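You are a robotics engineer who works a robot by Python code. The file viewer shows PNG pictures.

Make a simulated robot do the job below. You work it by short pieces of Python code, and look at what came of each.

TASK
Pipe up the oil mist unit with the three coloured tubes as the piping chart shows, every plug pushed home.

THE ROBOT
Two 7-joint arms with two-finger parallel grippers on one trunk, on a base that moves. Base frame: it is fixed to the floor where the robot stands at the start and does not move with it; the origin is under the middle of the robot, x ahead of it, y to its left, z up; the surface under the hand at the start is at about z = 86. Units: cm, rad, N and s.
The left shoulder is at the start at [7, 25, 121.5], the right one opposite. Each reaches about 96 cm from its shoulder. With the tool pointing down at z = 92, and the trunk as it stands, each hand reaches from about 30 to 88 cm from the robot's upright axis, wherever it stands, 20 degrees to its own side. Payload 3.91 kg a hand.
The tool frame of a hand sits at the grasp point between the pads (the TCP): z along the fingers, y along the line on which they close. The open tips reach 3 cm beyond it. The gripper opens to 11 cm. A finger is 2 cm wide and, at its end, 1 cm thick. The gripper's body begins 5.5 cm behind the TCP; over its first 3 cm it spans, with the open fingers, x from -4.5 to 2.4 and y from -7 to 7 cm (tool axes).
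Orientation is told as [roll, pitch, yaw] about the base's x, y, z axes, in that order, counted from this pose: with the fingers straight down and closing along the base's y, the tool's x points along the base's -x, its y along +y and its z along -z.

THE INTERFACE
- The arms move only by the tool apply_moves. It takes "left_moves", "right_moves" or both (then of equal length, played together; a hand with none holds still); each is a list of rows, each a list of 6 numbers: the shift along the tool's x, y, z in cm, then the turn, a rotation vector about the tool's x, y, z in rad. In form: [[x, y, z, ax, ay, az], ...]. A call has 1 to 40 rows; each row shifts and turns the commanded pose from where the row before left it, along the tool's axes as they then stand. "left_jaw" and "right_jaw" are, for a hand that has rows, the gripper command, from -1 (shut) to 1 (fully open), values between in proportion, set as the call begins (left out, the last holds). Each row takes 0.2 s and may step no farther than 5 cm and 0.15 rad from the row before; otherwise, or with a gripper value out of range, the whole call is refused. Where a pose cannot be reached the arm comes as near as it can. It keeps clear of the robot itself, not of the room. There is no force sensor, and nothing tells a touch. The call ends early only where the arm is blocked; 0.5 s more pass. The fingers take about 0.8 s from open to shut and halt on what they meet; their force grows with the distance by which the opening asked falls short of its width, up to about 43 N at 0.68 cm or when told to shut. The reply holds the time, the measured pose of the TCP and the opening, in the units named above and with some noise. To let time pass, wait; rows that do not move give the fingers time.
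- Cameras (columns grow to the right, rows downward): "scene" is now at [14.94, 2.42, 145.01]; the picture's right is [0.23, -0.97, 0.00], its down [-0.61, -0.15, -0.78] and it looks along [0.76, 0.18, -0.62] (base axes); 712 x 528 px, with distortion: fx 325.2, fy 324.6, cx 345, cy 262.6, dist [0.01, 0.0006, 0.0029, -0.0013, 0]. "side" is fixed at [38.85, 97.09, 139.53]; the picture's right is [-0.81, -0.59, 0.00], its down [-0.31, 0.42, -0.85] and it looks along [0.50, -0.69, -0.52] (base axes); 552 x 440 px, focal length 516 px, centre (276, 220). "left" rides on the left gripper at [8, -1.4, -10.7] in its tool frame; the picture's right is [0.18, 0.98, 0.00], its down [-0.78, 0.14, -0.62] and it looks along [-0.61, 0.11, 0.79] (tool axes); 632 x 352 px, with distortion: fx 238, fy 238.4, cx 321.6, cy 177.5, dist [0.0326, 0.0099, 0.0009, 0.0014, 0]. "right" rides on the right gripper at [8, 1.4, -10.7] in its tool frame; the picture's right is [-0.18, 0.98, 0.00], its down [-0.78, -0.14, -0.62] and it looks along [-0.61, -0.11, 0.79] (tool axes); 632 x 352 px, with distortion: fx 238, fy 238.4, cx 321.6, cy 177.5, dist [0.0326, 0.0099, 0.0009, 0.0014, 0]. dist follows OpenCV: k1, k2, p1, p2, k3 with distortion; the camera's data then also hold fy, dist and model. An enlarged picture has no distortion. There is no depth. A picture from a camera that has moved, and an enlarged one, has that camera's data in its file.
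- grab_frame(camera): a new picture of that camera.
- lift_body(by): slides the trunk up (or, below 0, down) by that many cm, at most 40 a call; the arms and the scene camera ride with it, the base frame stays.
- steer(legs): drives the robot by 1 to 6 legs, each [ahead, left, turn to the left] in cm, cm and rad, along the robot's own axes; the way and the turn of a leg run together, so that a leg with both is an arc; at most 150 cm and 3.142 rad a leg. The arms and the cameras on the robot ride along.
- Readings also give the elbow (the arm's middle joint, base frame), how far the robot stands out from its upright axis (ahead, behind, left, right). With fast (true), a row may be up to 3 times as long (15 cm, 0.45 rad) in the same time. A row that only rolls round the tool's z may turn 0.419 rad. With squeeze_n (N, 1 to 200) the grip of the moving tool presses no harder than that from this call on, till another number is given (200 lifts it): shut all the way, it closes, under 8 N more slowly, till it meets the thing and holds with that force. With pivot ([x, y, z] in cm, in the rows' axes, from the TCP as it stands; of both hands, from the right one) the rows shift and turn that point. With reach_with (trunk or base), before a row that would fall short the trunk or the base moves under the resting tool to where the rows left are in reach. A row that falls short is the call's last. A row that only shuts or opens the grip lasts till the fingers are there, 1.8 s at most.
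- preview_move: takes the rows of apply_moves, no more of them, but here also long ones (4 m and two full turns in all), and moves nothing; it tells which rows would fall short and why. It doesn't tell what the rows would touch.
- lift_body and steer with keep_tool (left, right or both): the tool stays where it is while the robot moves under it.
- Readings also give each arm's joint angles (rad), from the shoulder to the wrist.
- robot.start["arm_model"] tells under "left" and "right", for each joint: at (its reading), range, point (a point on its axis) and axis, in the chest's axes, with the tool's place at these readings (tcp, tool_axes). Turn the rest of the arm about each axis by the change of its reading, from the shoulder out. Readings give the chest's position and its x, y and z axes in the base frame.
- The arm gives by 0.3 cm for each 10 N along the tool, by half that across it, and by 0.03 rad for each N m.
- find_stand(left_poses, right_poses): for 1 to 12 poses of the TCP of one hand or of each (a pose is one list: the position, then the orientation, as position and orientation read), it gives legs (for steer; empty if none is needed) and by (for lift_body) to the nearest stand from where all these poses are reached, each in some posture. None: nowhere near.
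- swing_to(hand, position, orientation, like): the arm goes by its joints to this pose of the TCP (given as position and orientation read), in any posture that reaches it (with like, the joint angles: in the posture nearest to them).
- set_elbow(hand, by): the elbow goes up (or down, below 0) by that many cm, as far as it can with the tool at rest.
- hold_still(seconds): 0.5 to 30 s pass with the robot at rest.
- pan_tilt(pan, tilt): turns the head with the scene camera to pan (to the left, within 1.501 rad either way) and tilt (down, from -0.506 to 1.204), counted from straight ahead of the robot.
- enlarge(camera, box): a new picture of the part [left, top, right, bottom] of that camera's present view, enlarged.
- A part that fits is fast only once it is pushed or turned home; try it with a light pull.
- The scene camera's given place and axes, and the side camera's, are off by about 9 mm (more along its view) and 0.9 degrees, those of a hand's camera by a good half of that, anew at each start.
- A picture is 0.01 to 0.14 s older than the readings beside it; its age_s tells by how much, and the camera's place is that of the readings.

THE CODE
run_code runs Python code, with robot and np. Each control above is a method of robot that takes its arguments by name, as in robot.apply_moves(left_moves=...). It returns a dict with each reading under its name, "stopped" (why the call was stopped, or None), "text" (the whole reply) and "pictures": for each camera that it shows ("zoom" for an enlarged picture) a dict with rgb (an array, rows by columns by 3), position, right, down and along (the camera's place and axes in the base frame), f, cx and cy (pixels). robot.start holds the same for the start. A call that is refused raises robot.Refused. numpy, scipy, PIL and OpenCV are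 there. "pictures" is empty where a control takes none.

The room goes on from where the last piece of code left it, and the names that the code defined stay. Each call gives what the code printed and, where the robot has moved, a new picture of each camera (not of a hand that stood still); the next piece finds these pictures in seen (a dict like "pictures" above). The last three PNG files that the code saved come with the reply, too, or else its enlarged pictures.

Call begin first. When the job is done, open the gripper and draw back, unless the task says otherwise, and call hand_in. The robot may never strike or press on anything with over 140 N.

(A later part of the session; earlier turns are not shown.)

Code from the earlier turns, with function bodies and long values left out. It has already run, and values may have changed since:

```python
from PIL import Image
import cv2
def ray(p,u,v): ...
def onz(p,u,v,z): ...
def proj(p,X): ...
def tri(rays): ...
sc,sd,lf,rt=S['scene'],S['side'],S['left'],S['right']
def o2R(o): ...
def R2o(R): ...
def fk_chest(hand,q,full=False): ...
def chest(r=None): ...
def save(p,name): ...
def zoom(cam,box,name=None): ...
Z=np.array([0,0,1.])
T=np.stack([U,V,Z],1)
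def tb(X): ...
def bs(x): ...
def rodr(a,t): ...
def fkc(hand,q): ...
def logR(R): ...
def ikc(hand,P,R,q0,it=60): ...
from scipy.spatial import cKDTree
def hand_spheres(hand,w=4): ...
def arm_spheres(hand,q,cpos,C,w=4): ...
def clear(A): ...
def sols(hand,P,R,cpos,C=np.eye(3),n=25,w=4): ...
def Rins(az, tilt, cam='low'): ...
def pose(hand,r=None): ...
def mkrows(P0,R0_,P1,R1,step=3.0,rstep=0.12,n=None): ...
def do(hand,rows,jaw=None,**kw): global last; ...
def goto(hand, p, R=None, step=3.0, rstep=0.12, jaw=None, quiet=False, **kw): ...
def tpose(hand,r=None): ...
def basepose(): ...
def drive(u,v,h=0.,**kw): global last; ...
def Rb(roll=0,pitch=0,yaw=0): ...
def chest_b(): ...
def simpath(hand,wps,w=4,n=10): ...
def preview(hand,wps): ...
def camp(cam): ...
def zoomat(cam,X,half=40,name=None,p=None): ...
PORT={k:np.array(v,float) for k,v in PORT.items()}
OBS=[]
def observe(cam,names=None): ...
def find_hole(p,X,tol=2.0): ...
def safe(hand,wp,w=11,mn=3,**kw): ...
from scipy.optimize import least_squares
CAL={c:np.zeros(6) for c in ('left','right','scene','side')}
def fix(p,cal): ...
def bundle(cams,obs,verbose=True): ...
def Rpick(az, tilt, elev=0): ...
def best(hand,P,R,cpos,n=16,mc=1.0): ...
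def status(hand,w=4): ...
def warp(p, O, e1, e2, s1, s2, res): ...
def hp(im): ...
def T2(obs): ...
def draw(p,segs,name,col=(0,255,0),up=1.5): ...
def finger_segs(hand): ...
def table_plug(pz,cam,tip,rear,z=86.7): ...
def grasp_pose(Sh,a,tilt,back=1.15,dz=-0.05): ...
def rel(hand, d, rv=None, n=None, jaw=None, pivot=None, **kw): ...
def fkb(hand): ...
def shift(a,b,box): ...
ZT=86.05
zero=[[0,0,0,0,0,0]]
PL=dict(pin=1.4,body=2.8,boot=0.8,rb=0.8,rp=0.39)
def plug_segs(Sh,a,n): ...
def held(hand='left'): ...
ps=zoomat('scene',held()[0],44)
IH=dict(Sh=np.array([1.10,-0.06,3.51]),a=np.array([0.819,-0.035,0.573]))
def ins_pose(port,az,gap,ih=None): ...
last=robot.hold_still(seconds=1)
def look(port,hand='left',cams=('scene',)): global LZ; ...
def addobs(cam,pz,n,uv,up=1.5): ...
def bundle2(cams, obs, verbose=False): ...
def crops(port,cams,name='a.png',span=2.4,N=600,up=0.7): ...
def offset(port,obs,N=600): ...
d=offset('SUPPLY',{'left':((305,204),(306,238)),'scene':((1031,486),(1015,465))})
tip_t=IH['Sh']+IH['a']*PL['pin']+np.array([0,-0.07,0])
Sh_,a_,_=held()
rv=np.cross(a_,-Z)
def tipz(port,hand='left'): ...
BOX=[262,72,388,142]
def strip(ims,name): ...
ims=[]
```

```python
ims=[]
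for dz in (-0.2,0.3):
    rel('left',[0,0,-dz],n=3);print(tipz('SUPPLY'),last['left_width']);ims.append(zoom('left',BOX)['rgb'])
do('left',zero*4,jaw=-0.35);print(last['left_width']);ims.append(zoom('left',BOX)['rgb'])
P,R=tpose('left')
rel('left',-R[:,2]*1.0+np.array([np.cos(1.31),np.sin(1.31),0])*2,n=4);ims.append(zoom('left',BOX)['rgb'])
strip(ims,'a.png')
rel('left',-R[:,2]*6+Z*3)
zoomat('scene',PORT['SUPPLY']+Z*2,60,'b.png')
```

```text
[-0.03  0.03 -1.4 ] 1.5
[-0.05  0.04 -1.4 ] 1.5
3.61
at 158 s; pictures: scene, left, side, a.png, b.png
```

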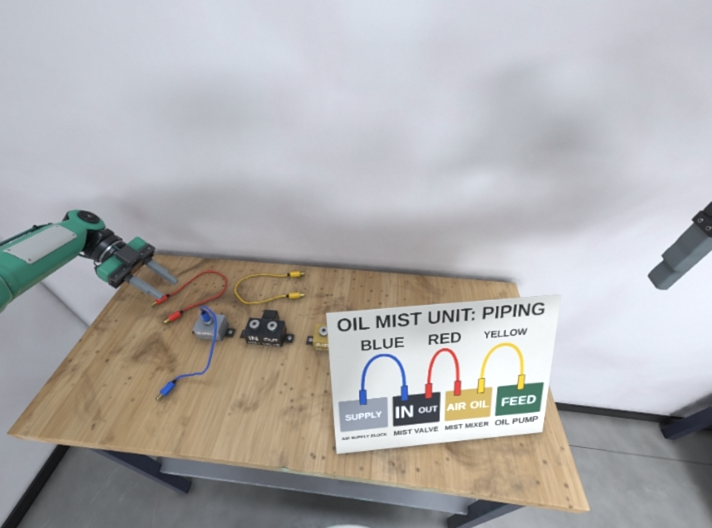

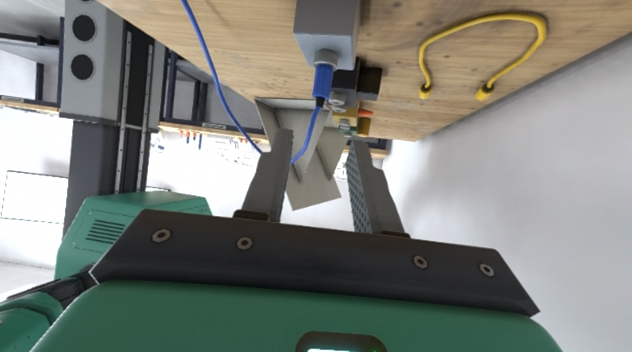

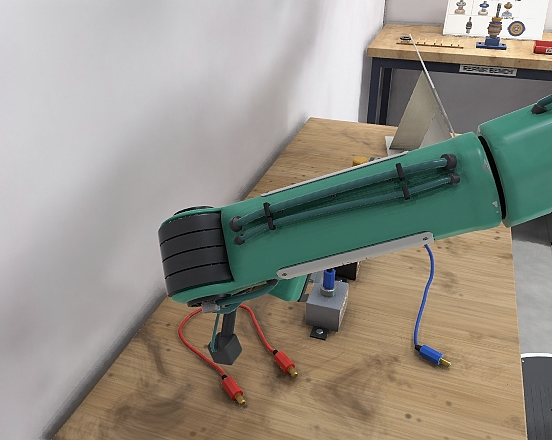

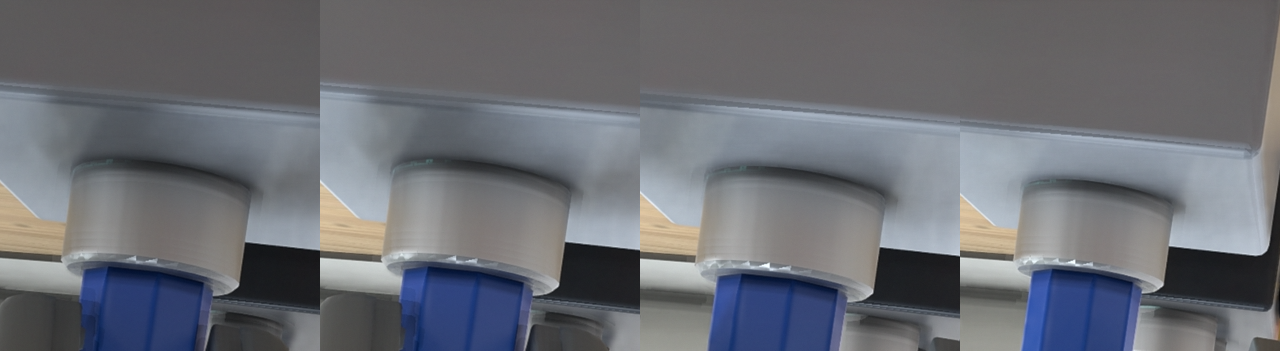

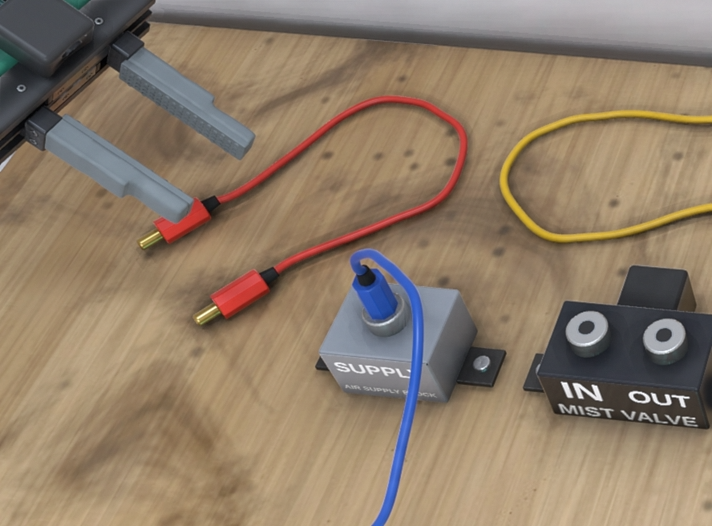

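```python
t=tb(onz(seen['side'],450,365,86.9));r=tb(onz(seen['side'],417,347,86.9));print(t,r,np.degrees(np.arctan2(*(t-r)[1::-1])))
t2=tb(onz(seen['scene'],156,401,86.9));r2=tb(onz(seen['scene'],175,380,86.9));print(t2,r2,np.degrees(np.arctan2(*(t2-r2)[1::-1])))
safe('left',(np.array([72,38,108]),Rins(90,40)),4)
safe('left',(np.array([60,30,110]),Rpick(155,10)),4)
safe('left',(np.array([58,27,103]),Rpick(155,20)),4)
```

```text
[59.48  27.511 86.9  ] [64.008 25.573 86.9  ] 156.8308842395915
[57.935 27.315 86.9  ] [62.826 25.438 86.9  ] 159.0056472836058
  sim ok True clear chart/wall/bench [40.7 13.8 13.4] q [ 1.15  1.35 -1.42  1.3   2.26 -1.4  -1.8 ]
  preview: every row is in reach
left at [ 71.99  38.13 107.93] err [-0.01  0.13 -0.07] rot err [0.008 0.007 0.004] w 3.61 q [ 1.11  1.36 -1.38  1.31  2.26 -1.4  -1.8 ]
  sim ok True clear chart/wall/bench [31.9 24.6 23.9] q [ 1.2   1.49 -1.42  2.08  1.47 -1.57  0.15]
  preview: every row is in reach
left at [ 60.05  29.97 110.05] err [ 0.05 -0.03  0.05] rot err [-0.006 -0.004 -0.005] w 3.61 q [ 1.15  1.49 -1.36  2.09  1.46 -1.58  0.16]
  sim ok True clear chart/wall/bench [28.1 32.7 20.9] q [ 1.06  1.35 -1.46  2.04  1.39 -1.62  0.27]
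  preview: every row is in reach
left at [ 58.02  26.81 102.88] err [ 0.02 -0.19 -0.12] rot err [ 0.001 -0.003  0.001] w 3.61 q [ 1.09  1.35 -1.5   2.05  1.39 -1.61  0.28]
at 164 s; pictures: scene, left, side
```

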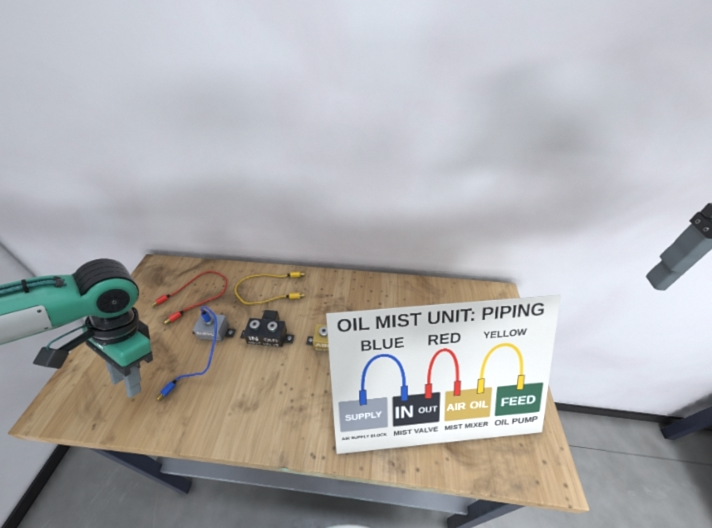

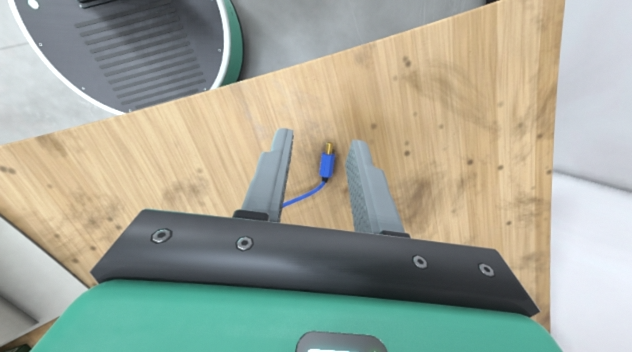

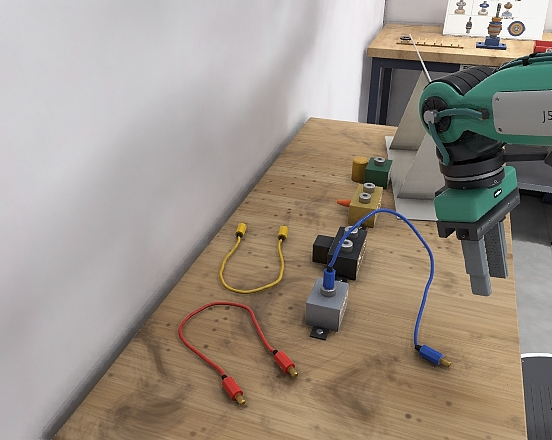

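```python
observe('side',['IN','OUT','AIR','OIL','FEED']);observe('scene',['IN','OUT'])
def calfit(cam,items):
    def res(c):
        r=[]
        for p,X,uv in items:
            q=fix(p,c);r.append((proj(q,bs(X))-uv)*((bs(X)-q['position'])@q['along'])/q['f']/0.12)
        return np.r_[np.ravel(r),c/np.array([.7]*3+[.012]*3)]
    s=least_squares(res,np.zeros(6),loss='soft_l1');CAL[cam]=s.x;print(cam,s.x.round(3),(s.fun[:-6]*0.12).round(2))
EX={'scene':[],'side':[]}
for o in OBS:
    if o['cam'] in EX: EX[o['cam']].append((o['p'],PORT[o['n']],o['uv']))
OBS=[o for o in OBS if o['cam'] not in EX]
print({k:len(v) for k,v in EX.items()})
for n,uv in [('SUPPLY',(328,287)),('IN',(346,243)),('OUT',(351,229)),('AIR',(366,195)),('OIL',(369,186)),('FEED',(380,159.5))]: EX['side'].append((sd,PORT[n],np.array(uv)))
EX['side'].append((sd,np.array([97.6,-26,86.9]),np.array((297,161))))
for n,uv in [('SUPPLY',(230,283)),('IN',(279,280)),('OUT',(297,279)),('AIR',(348,277)),('OIL',(366,277))]: EX['scene'].append((sc,PORT[n],np.array(uv)))
EX['scene'].append((ps,np.array([85.94,-12.84,130.68])+Rpick(-88.9,35)@np.array([2.23,-0.1,4.3]),np.array((707,428))/1.5))
for c in EX: calfit(c,EX[c])
def cmask(im,col):
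    h=cv2.cvtColor(im,cv2.COLOR_RGB2HSV);H,S_,V_=h[...,0].astype(int),h[...,1],h[...,2]
    if col=='blue': return (H>102)&(H<125)&(S_>120)&(V_>50)
    if col=='red': return ((H<7)|(H>172))&(S_>130)&(V_>70)
    if col=='yellow': return (H>19)&(H<32)&(S_>165)&(V_>110)
def trace(col,lo,hi,views,res=0.4):
    g=np.stack(np.meshgrid(*[np.arange(a,b,res) for a,b in zip(lo,hi)],indexing='ij'),-1).reshape(-1,3)
    for p,c in views:
        q=fix(p,c);m=cv2.distanceTransform((~cmask(p['rgb'],col)).astype(np.uint8),cv2.DIST_L2,3)
        Xc=g@T.T-q['position'];dd=Xc@q['along'];xx=(Xc@q['right'])/dd;yy=(Xc@q['down'])/dd
        u=np.round(xx*q['f']+q['cx']).astype(int);v=np.round(yy*q['f']+q['cy']).astype(int)
        ok=(u>=0)&(v>=0)&(u<m.shape[1])&(v<m.shape[0]);ok[ok]=m[v[ok],u[ok]]*dd[ok]/q['f']<0.2;g=g[ok]
    return g
def traceprint(g,dz=2):
    from scipy.cluster.hierarchy import fclusterdata
    for z in np.arange(86,g[:,2].max(),dz):
        h=g[(g[:,2]>=z)&(g[:,2]<z+dz)]
        if len(h)>1:
            h=h[::max(1,len(h)//400)];l=fclusterdata(h,1.5,'distance');print(z,[h[l==k].mean(0).round(1).tolist() for k in set(l)])
p1=zoomat('side',[70,20,98],110);p2=zoomat('scene',[70,20,98],90)
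tube=trace('blue',(52,0,86),(85,35,115),[(p1,'side'),(p2,'scene')]);traceprint(tube)
def handclear(hand,P,R,pts,w=4):
    hs=hand_spheres(hand,w);hs=np.vstack([hs,[[0,0,-19,5.5]]]);X=P+hs[:,:3]@R.T
    d=cKDTree(pts).query(X)[0]-hs[:,3];return d[:12].min().round(1),d[12:].min().round(1)
tt=tube[tube[:,2]>88.5]
for tilt in (20,25,30,35):
    G,RG=grasp_pose(np.array([60.5,27,86.9]),np.array([-0.92,0.39,0]),tilt);print(tilt,handclear('left',G,RG,tt))
Pz=zoomat('left',[61,26,86.9],40,'a.png')
```

```text
side saw ['AIR', 'OIL', 'FEED']
    scene saw ['IN', 'OUT']
{'scene': 2, 'side': 3}
scene [-1.216 -0.48   1.399  0.006 -0.002 -0.002] [-0.02  0.04 -0.02  0.04  0.07 -0.24  0.03  0.    0.02  0.07  0.01  0.05 -0.1  -0.12 -0.03 -0.01]
side [ 0.421  0.251 -0.133 -0.004 -0.006  0.006] [ 0.02  0.04  0.03  0.04  0.05  0.07  0.03 -0.11 -0.04  0.01  0.06  0.06 -0.16  0.1   0.06 -0.14 -0.01 -0.06 -0.09 -0.05]
86.0 [[62.4, 27.2, 87.0]]
88.0 [[77.8, 21.6, 89.6], [64.0, 24.8, 88.6]]
90.0 [[64.2, 21.2, 90.8], [77.9, 22.2, 91.1]]
92.0 [[63.8, 18.8, 92.9], [77.8, 22.8, 92.8]]
94.0 [[63.9, 16.9, 94.8], [77.6, 22.6, 94.7]]
96.0 [[65.3, 16.0, 96.8], [77.0, 21.9, 96.8]]
98.0 [[67.2, 15.5, 98.9], [76.1, 20.8, 98.8]]
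100.0 [[72.9, 17.8, 100.9]]
102.0 [[72.2, 18.2, 102.4]]
20 (np.float64(1.0), np.float64(0.5))
25 (np.float64(0.5), np.float64(0.2))
30 (np.float64(0.1), np.float64(-1.3))
35 (np.float64(-0.3), np.float64(-2.6))
at 164 s; pictures: a.png
```

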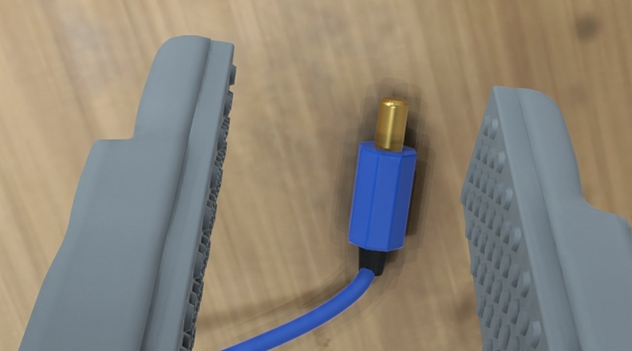

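```python
def hand_spheres(hand,w=4):
    s=[];sy=-1.4 if hand=='left' else 1.4
    for z in np.linspace(-5,1.8,6):
        for g in (-1,1): s.append([0,g*(w/2+0.6),z,1.1])
    for y in np.linspace(-4.7,4.7,7):
        for x in (-1.3,1.3):
            s.append([x,y,-6.7,1.4]); s.append([x,y,-9,1.6])
    s+= [[-3,0,-7,1.9],[-3,0,-9,1.9],[0,0,-12,4.0],[0,0,-15,4.0],[8.8,sy,-11.8,2.5],[5.5,sy,-12.5,1.5]]
    return np.array(s)
def grasp_pose(Sh,a,tilt,back=1.2,clr=0.13):
    R=Rpick(np.degrees(np.arctan2(a[1],a[0])),tilt);t=np.radians(tilt)
    G=Sh-a*back-R[:,2]*2.9;G[2]=ZT+clr+3*np.cos(t)+np.sin(t)
    return G,R
Sh,a=table_plug(Pz,'left',(394,101),(371,273),86.88)
G,RG=grasp_pose(Sh,a,25);print(G,handclear('left',G,RG,tt))
safe('left',(G+Z*3.2,RG),4,step=1.5,jaw=-0.3)
Pz=zoomat('left',Sh-a,42,'a.png');zoomat('side',Sh+Z*3,50,'b.png')
```

```text
length 5.05 shoulder [60.93 28.15 86.88] az 157.6
[63.173 27.229 89.322] (np.float64(0.5), np.float64(0.9))
  sim ok True clear chart/wall/bench [27.2 26.1  9.7] q [ 1.01  1.11 -1.56  1.69  1.35 -1.54  0.23]
  preview: every row is in reach
left at [63.18 27.19 92.46] err [ 0.   -0.04 -0.06] rot err [-0.001  0.001  0.001] w 3.8 q [ 1.05  1.12 -1.61  1.71  1.36 -1.52  0.24]
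at 166 s; pictures: scene, left, side, a.png, b.png
```

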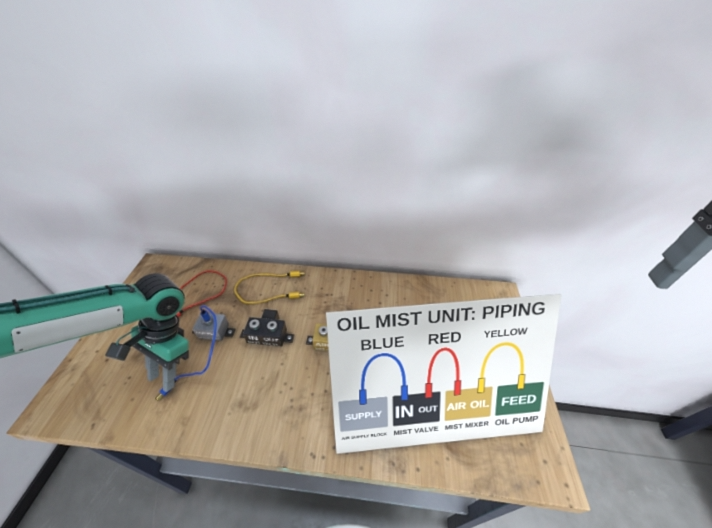

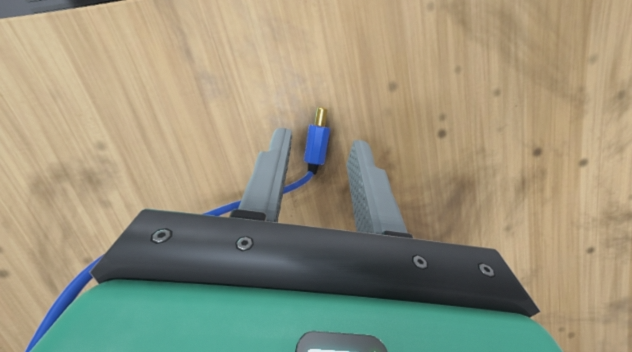

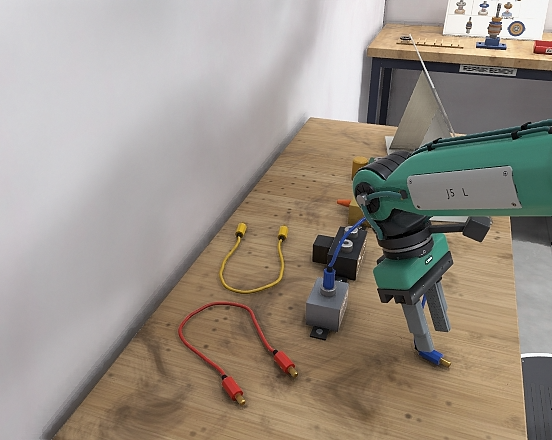

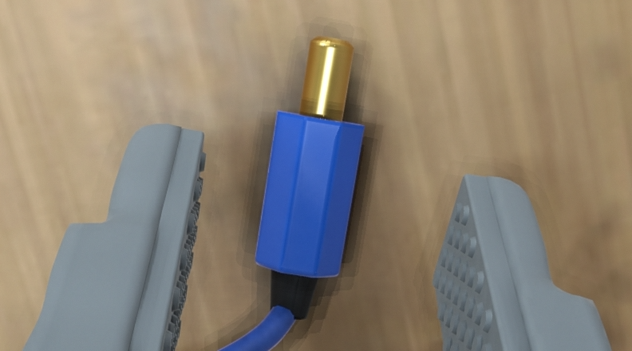

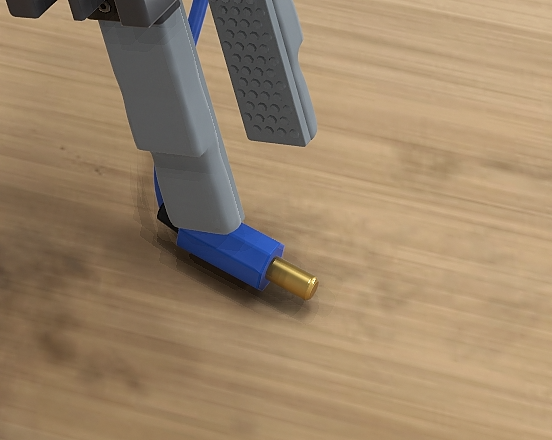

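```python
Sh,a=table_plug(Pz,'left',(333,39),(287,318),86.88)
G,RG=grasp_pose(Sh,a,25)
goto('left',G,RG,step=0.8)
Pz=zoomat('left',Sh-a,45,'a.png');zoomat('side',Sh+Z*2,37,'b.png')
```

```text
length 5.14 shoulder [60.98 28.03 86.88] az 157.2
left at [63.13 27.12 89.47] err [-0.08  0.03  0.15] rot err [ 0.001 -0.002  0.004] w 3.8 q [ 1.01  1.08 -1.62  1.65  1.34 -1.48  0.22]
at 168 s; pictures: scene, left, side, a.png, b.png
```

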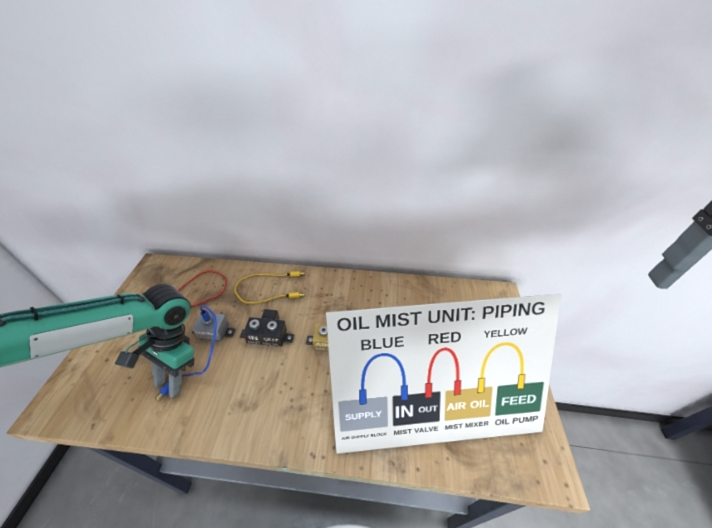

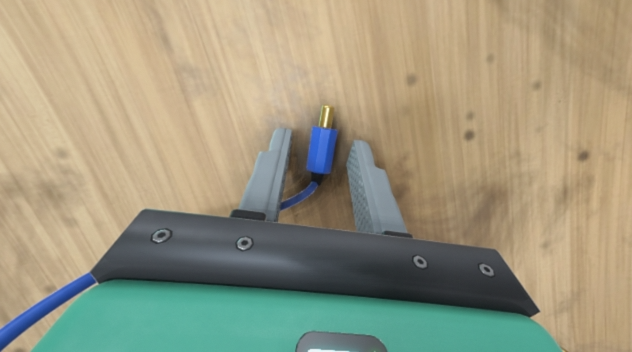

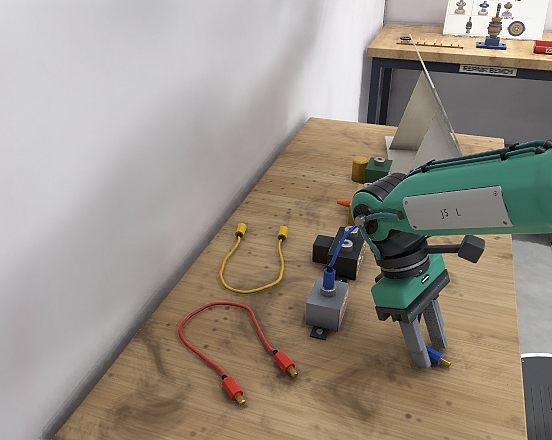

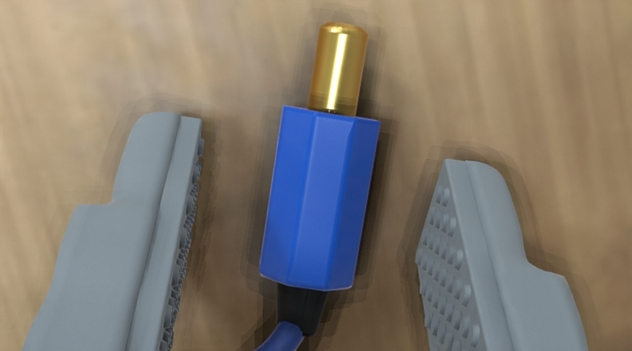

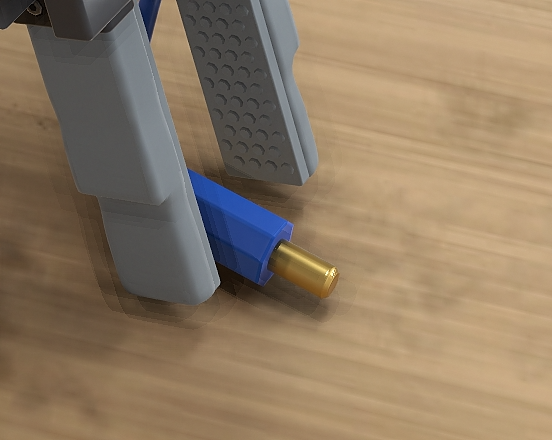

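```python
rel('left',[0,0,-0.08])
do('left',zero*2,jaw=-0.55);do('left',zero*4,jaw=-1);print(last['left_width'],tpose('left')[0].round(2))
FB=[255,92,391,190]
B0=zoom('left',FB,'a.png');PB0=tpose('left')
rel('left',[0.5,-1,4]);print(last['left_width'])
B1=zoom('left',FB,'b.png');zoomat('side',Sh+Z*5,37,'c.png')
```

```text
1.52 [63.2  27.03 89.41]
1.52
at 172 s; pictures: scene, left, side, a.png, b.png, c.png
```

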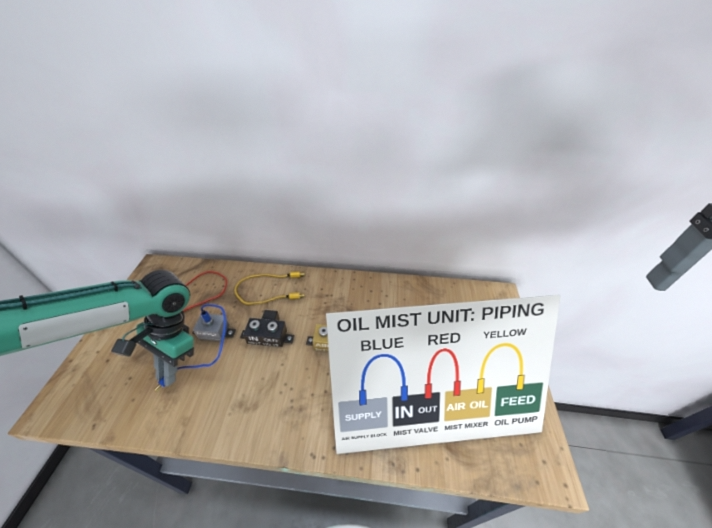

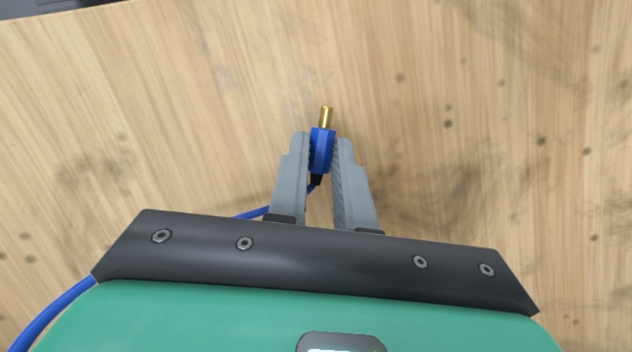

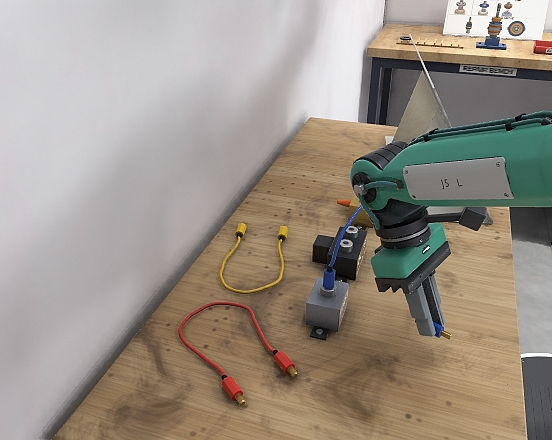

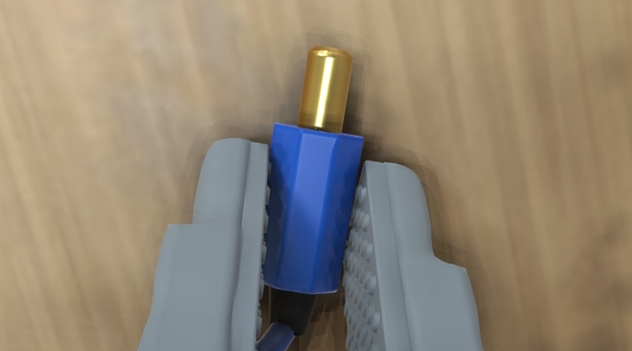

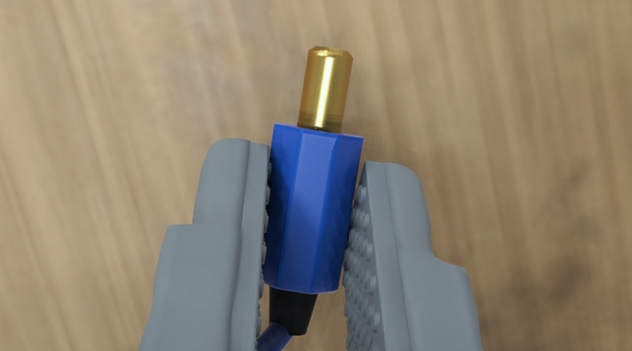

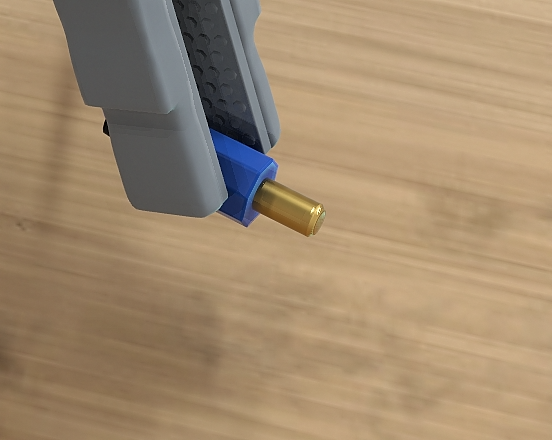

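```python
def set_IH(pz,PR,tip,rear,hand='left',z=86.88):
    global IH
    q=fix(pz,hand);t=tb(onz(q,*tip,z));r=tb(onz(q,*rear,z));aa=(t-r)/np.linalg.norm(t-r);P,R=PR
    a_=R.T@aa;print('len',np.linalg.norm(t-r).round(2),'tip',(R.T@(t-P)).round(2),'axis',a_.round(3))
    a_[1]*=0.5;a_/=np.linalg.norm(a_)
    IH=dict(Sh=R.T@(t-P)-a_*PL['pin'],a=a_)
set_IH(B0,PB0,(330.5,48),(288,333))
for az in (155,170,185):
    wps=[(np.array([62,20,100]),Rpick(165,25,-30)),(np.array([68,13,101]),Rpick(az,25,-70)),ins_pose('IN',az,2.0),ins_pose('IN',az,-1.4)]
    print(az);simpath('left',wps,2);preview('left',wps[:3])
```

```text
len 5.15 tip [2.44 0.01 3.93] axis [ 0.906 -0.015  0.423]
155
  sim ok True clear chart/wall/bench [23.9 26.4 11.4] q [ 1.04  1.33 -1.53  2.14  1.14 -1.18  0.63]
  sim ok True clear chart/wall/bench [19.1 31.6 14.6] q [ 0.83  1.32 -1.48  2.2   0.32 -0.59  1.01]
  sim ok True clear chart/wall/bench [19.1 23.9  6.1] q [ 0.45  1.14 -1.13  1.93 -0.44 -0.35  1.53]
  sim ok True clear chart/wall/bench [19.1 23.9  2.7] q [ 0.37  1.08 -1.07  1.85 -0.55 -0.31  1.58]
  preview: every row is in reach
170
  sim ok True clear chart/wall/bench [23.9 26.4 11.4] q [ 1.04  1.33 -1.53  2.14  1.14 -1.18  0.63]
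  sim ok True clear chart/wall/bench [17.7 31.9 14.6] q [ 0.81  1.26 -1.48  2.25  0.16 -0.87  1.33]
  sim ok True clear chart/wall/bench [17.  24.4  6.1] q [ 0.63  1.1  -1.38  2.   -0.46 -0.75  1.69]
  sim ok True clear chart/wall/bench [16.8 24.4  2.7] q [ 0.58  1.05 -1.38  1.92 -0.55 -0.73  1.76]
  preview: every row is in reach
185
  sim ok True clear chart/wall/bench [23.9 26.4 11.4] q [ 1.04  1.33 -1.53  2.14  1.14 -1.18  0.63]
  sim ok True clear chart/wall/bench [16.3 32.  14.6] q [ 0.82  1.18 -1.5   2.27  0.12 -1.16  1.55]
  sim ok True clear chart/wall/bench [14.2 24.5  6.1] q [ 0.72  1.   -1.49  2.02 -0.39 -1.12  1.76]
  sim ok True clear chart/wall/bench [14.  24.5  2.7] q [ 0.68  0.96 -1.51  1.94 -0.46 -1.09  1.82]
  preview: every row is in reach
at 172 s; pictures: scene, side
```

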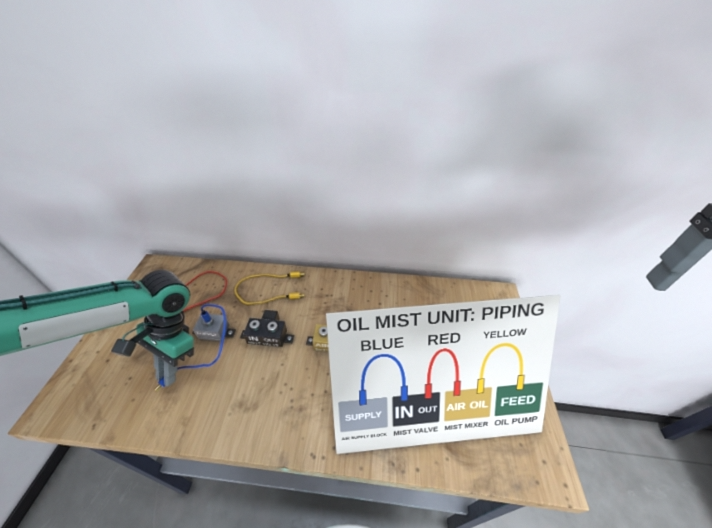

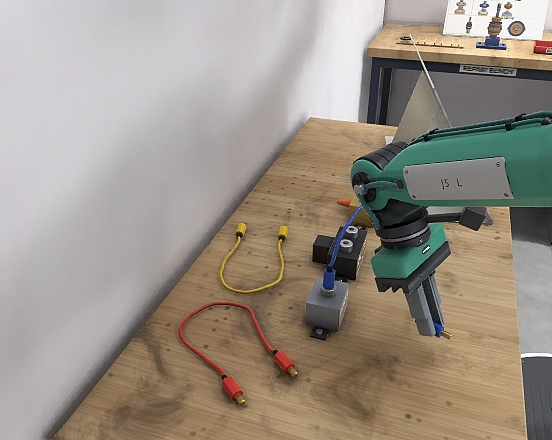

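```python
safe('left',(np.array([59,18,101]),Rpick(170,25,-35)),2,step=1,rstep=0.06);zoomat('side',[70,15,98],90,'a.png')
safe('left',(np.array([63,9,101]),Rpick(175,25,-70)),2,step=1,rstep=0.06);zoomat('side',[70,15,98],90,'b.png')
```

```text
sim ok True clear chart/wall/bench [22.9 26.9 11.6] q [ 1.    1.38 -1.54  2.29  0.99 -1.13  0.85]
  preview: every row is in reach
left at [ 59.09  18.11 101.01] err [0.09 0.11 0.01] rot err [ 0.005  0.    -0.006] w 1.52 q [ 0.98  1.39 -1.51  2.3   0.99 -1.14  0.85]
  sim ok True clear chart/wall/bench [14.4 37.  14.6] q [ 0.76  1.19 -1.53  2.38  0.01 -1.13  1.49]
  preview: every row is in reach
left at [ 62.79   8.8  101.  ] err [-0.21 -0.2   0.  ] rot err [-0.009  0.002  0.005] w 1.52 q [ 0.78  1.19 -1.57  2.41 -0.   -1.16  1.5 ]
at 177 s; pictures: scene, left, side, a.png, b.png
```

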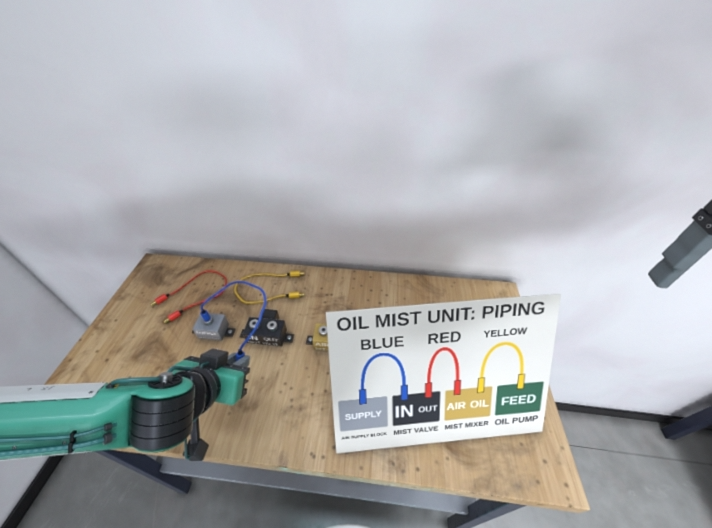

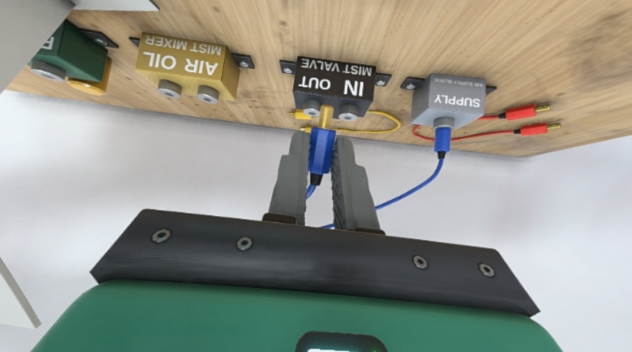

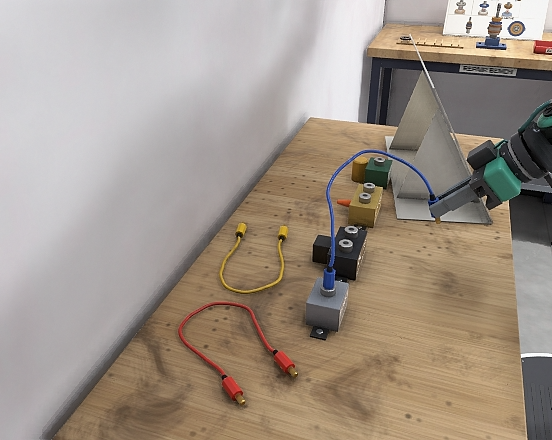

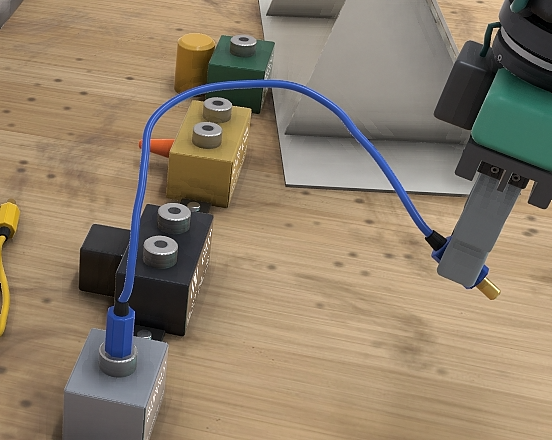

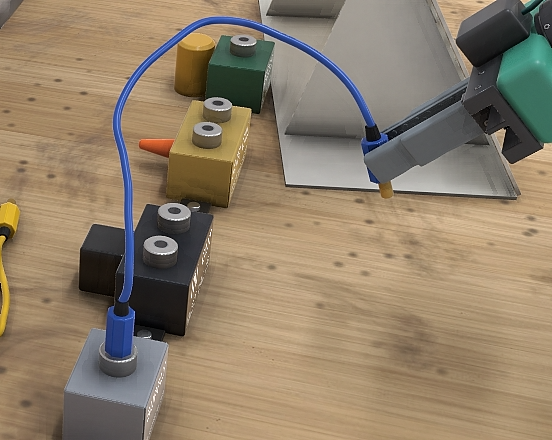

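```python
safe('left',ins_pose('IN',175,2.5),2,step=1,rstep=0.06)
goto('left',*ins_pose('IN',175,0.7),step=0.6)
look('IN',cams=('side','scene'));crops('IN',['left','side'],'a.png')
```

```text
sim ok True clear chart/wall/bench [14.2 24.5  6.6] q [ 0.73  1.08 -1.49  2.03 -0.43 -0.89  1.74]
  preview: every row is in reach
left at [75.24 11.81 98.19] err [0.12 0.03 0.12] rot err [ 0.005 -0.004 -0.001] w 1.52 q [ 0.73  1.09 -1.5   2.04 -0.42 -0.9   1.74]
left at [75.01 11.77 96.2 ] err [-0.11 -0.   -0.07] rot err [ 0.001  0.001 -0.002] w 1.52 q [ 0.69  1.06 -1.49  2.   -0.48 -0.89  1.77]
tip - port [-0.11 -0.    0.63] axis [ 0.    -0.001 -1.   ]
at 182 s; pictures: scene, left, side, b.png, c.png, a.png
```

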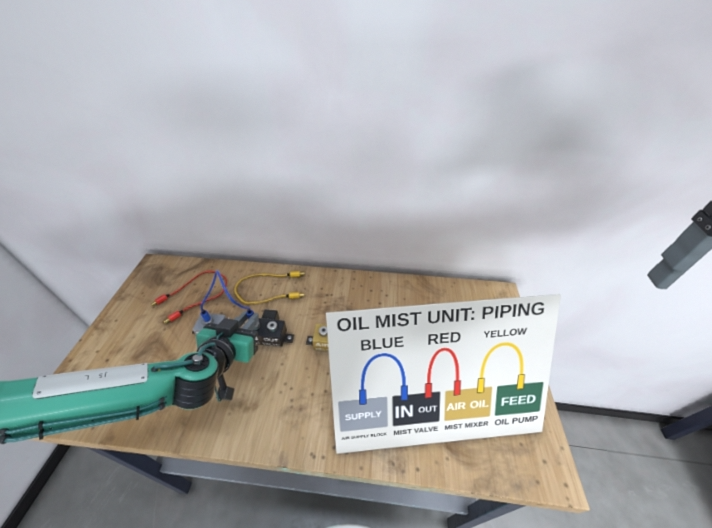

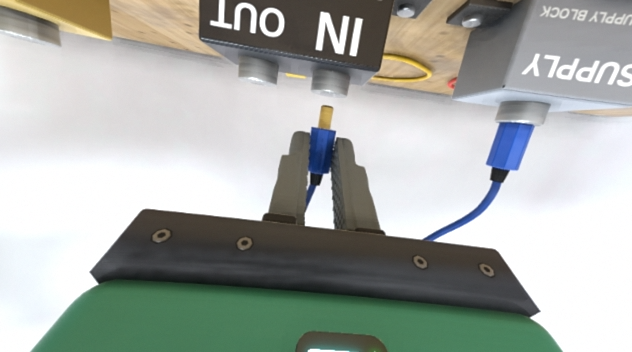

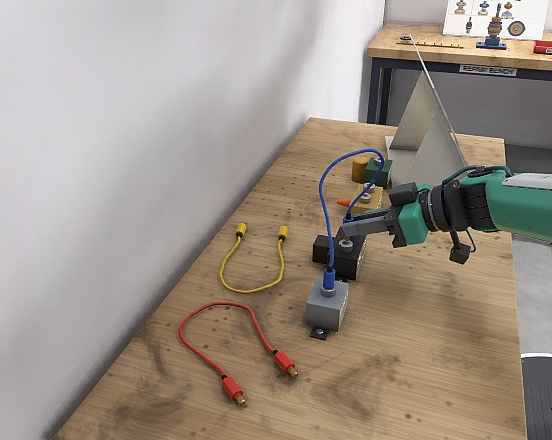

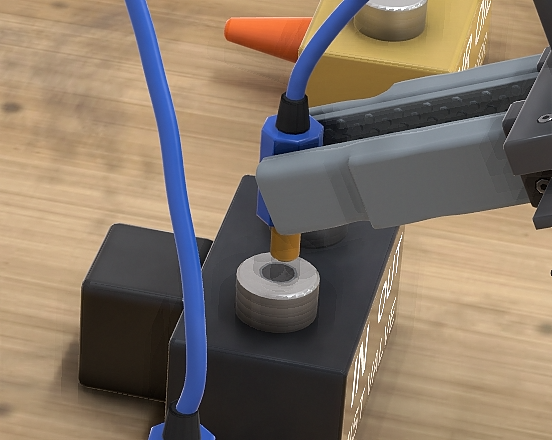

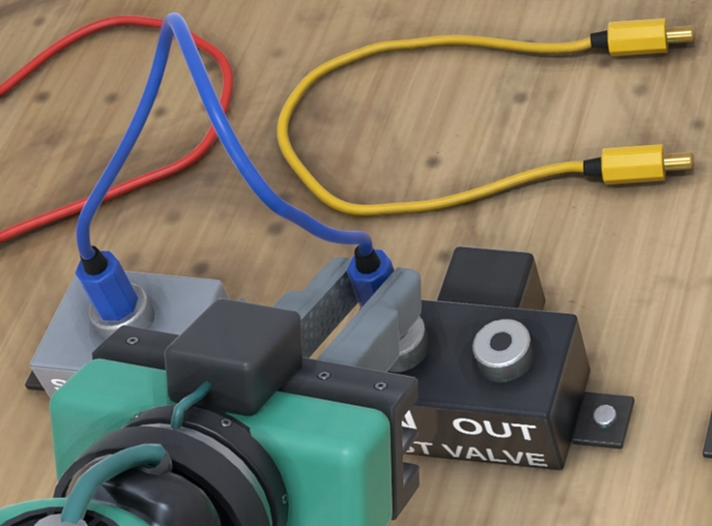

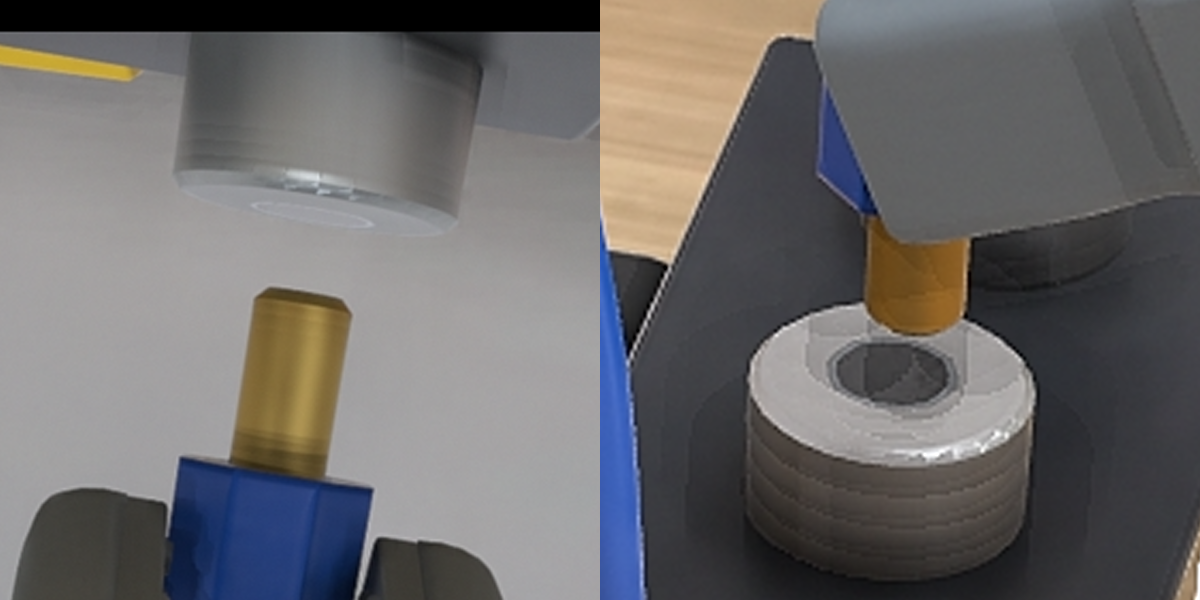

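```python
d=offset('IN',{'left':((312,215),(304,294)),'side':((890,373),(916,312))})
rel('left',[-d[0],-d[1],-(d[2]-0.25)],n=3)
look('IN',cams=('side',));crops('IN',['left','side'],'a.png')
```

```text
tip - hole [-0.18  0.03  0.63] [0.01, 0.01]
tip - port [0.18 0.03 0.25] axis [ 0. -0. -1.]
at 183 s; pictures: scene, left, side, b.png, a.png
```

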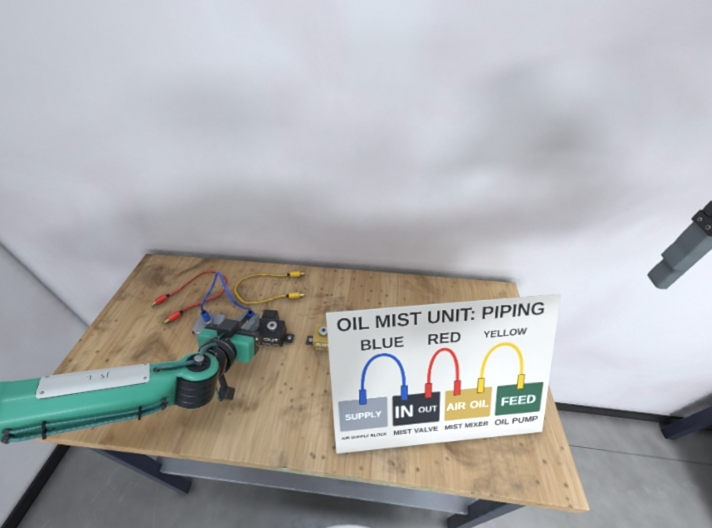

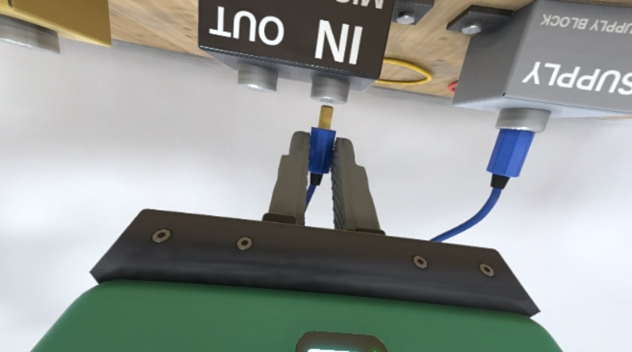

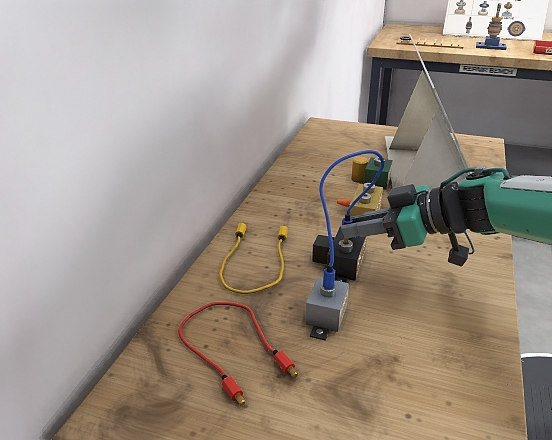

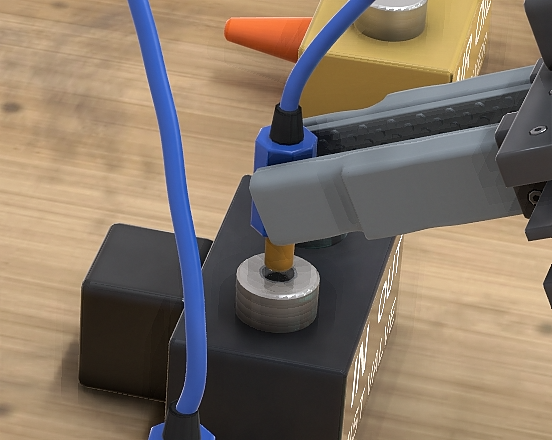

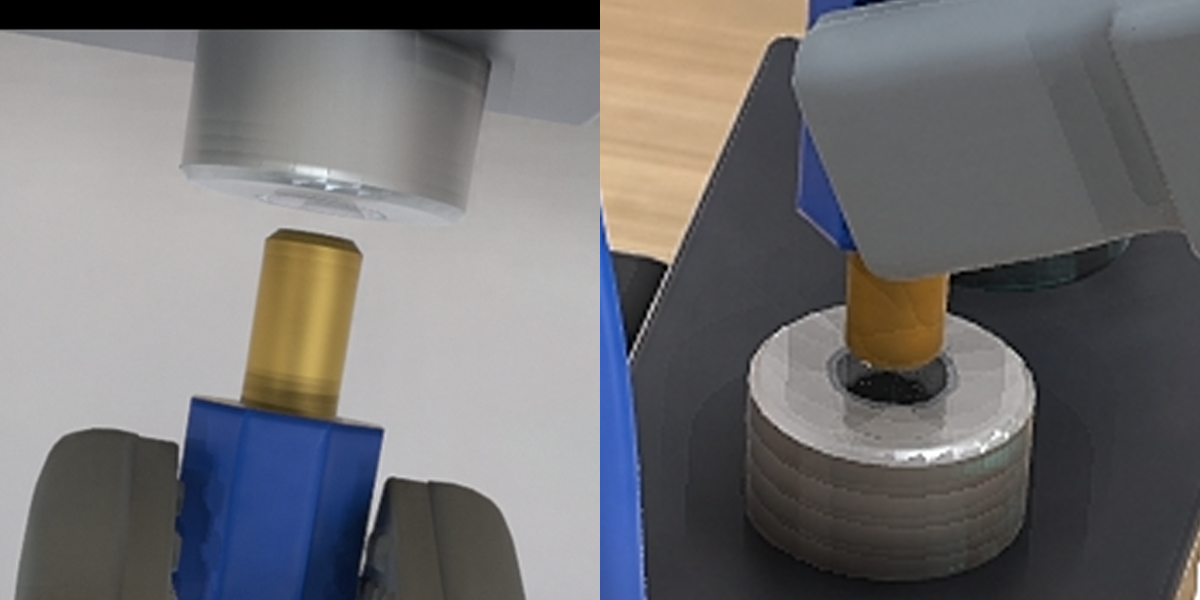

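```python
d=offset('IN',{'left':((322,204),(315,236)),'side':((890,373),(895,349))})
rel('left',[-d[0],-d[1],-0.45],n=3)
ims=[]
for dz in (0.45,0.45,0.45,0.35):
    rel('left',[0,0,-dz],n=3);print(tipz('IN'),last['left_width']);ims.append(zoom('left',BOX)['rgb'])
strip(ims,'a.png');zoomat('side',PORT['IN']+Z*2,37,'b.png')
```

```text
tip - hole [-0.02 -0.01  0.24] [0.01, 0.01]
[ 0.06  0.08 -0.48] 1.52
[ 0.09  0.06 -0.94] 1.52
[ 0.13 -0.06 -1.05] 1.52
[ 0.11  0.01 -1.41] 1.52
at 187 s; pictures: scene, left, side, a.png, b.png
```

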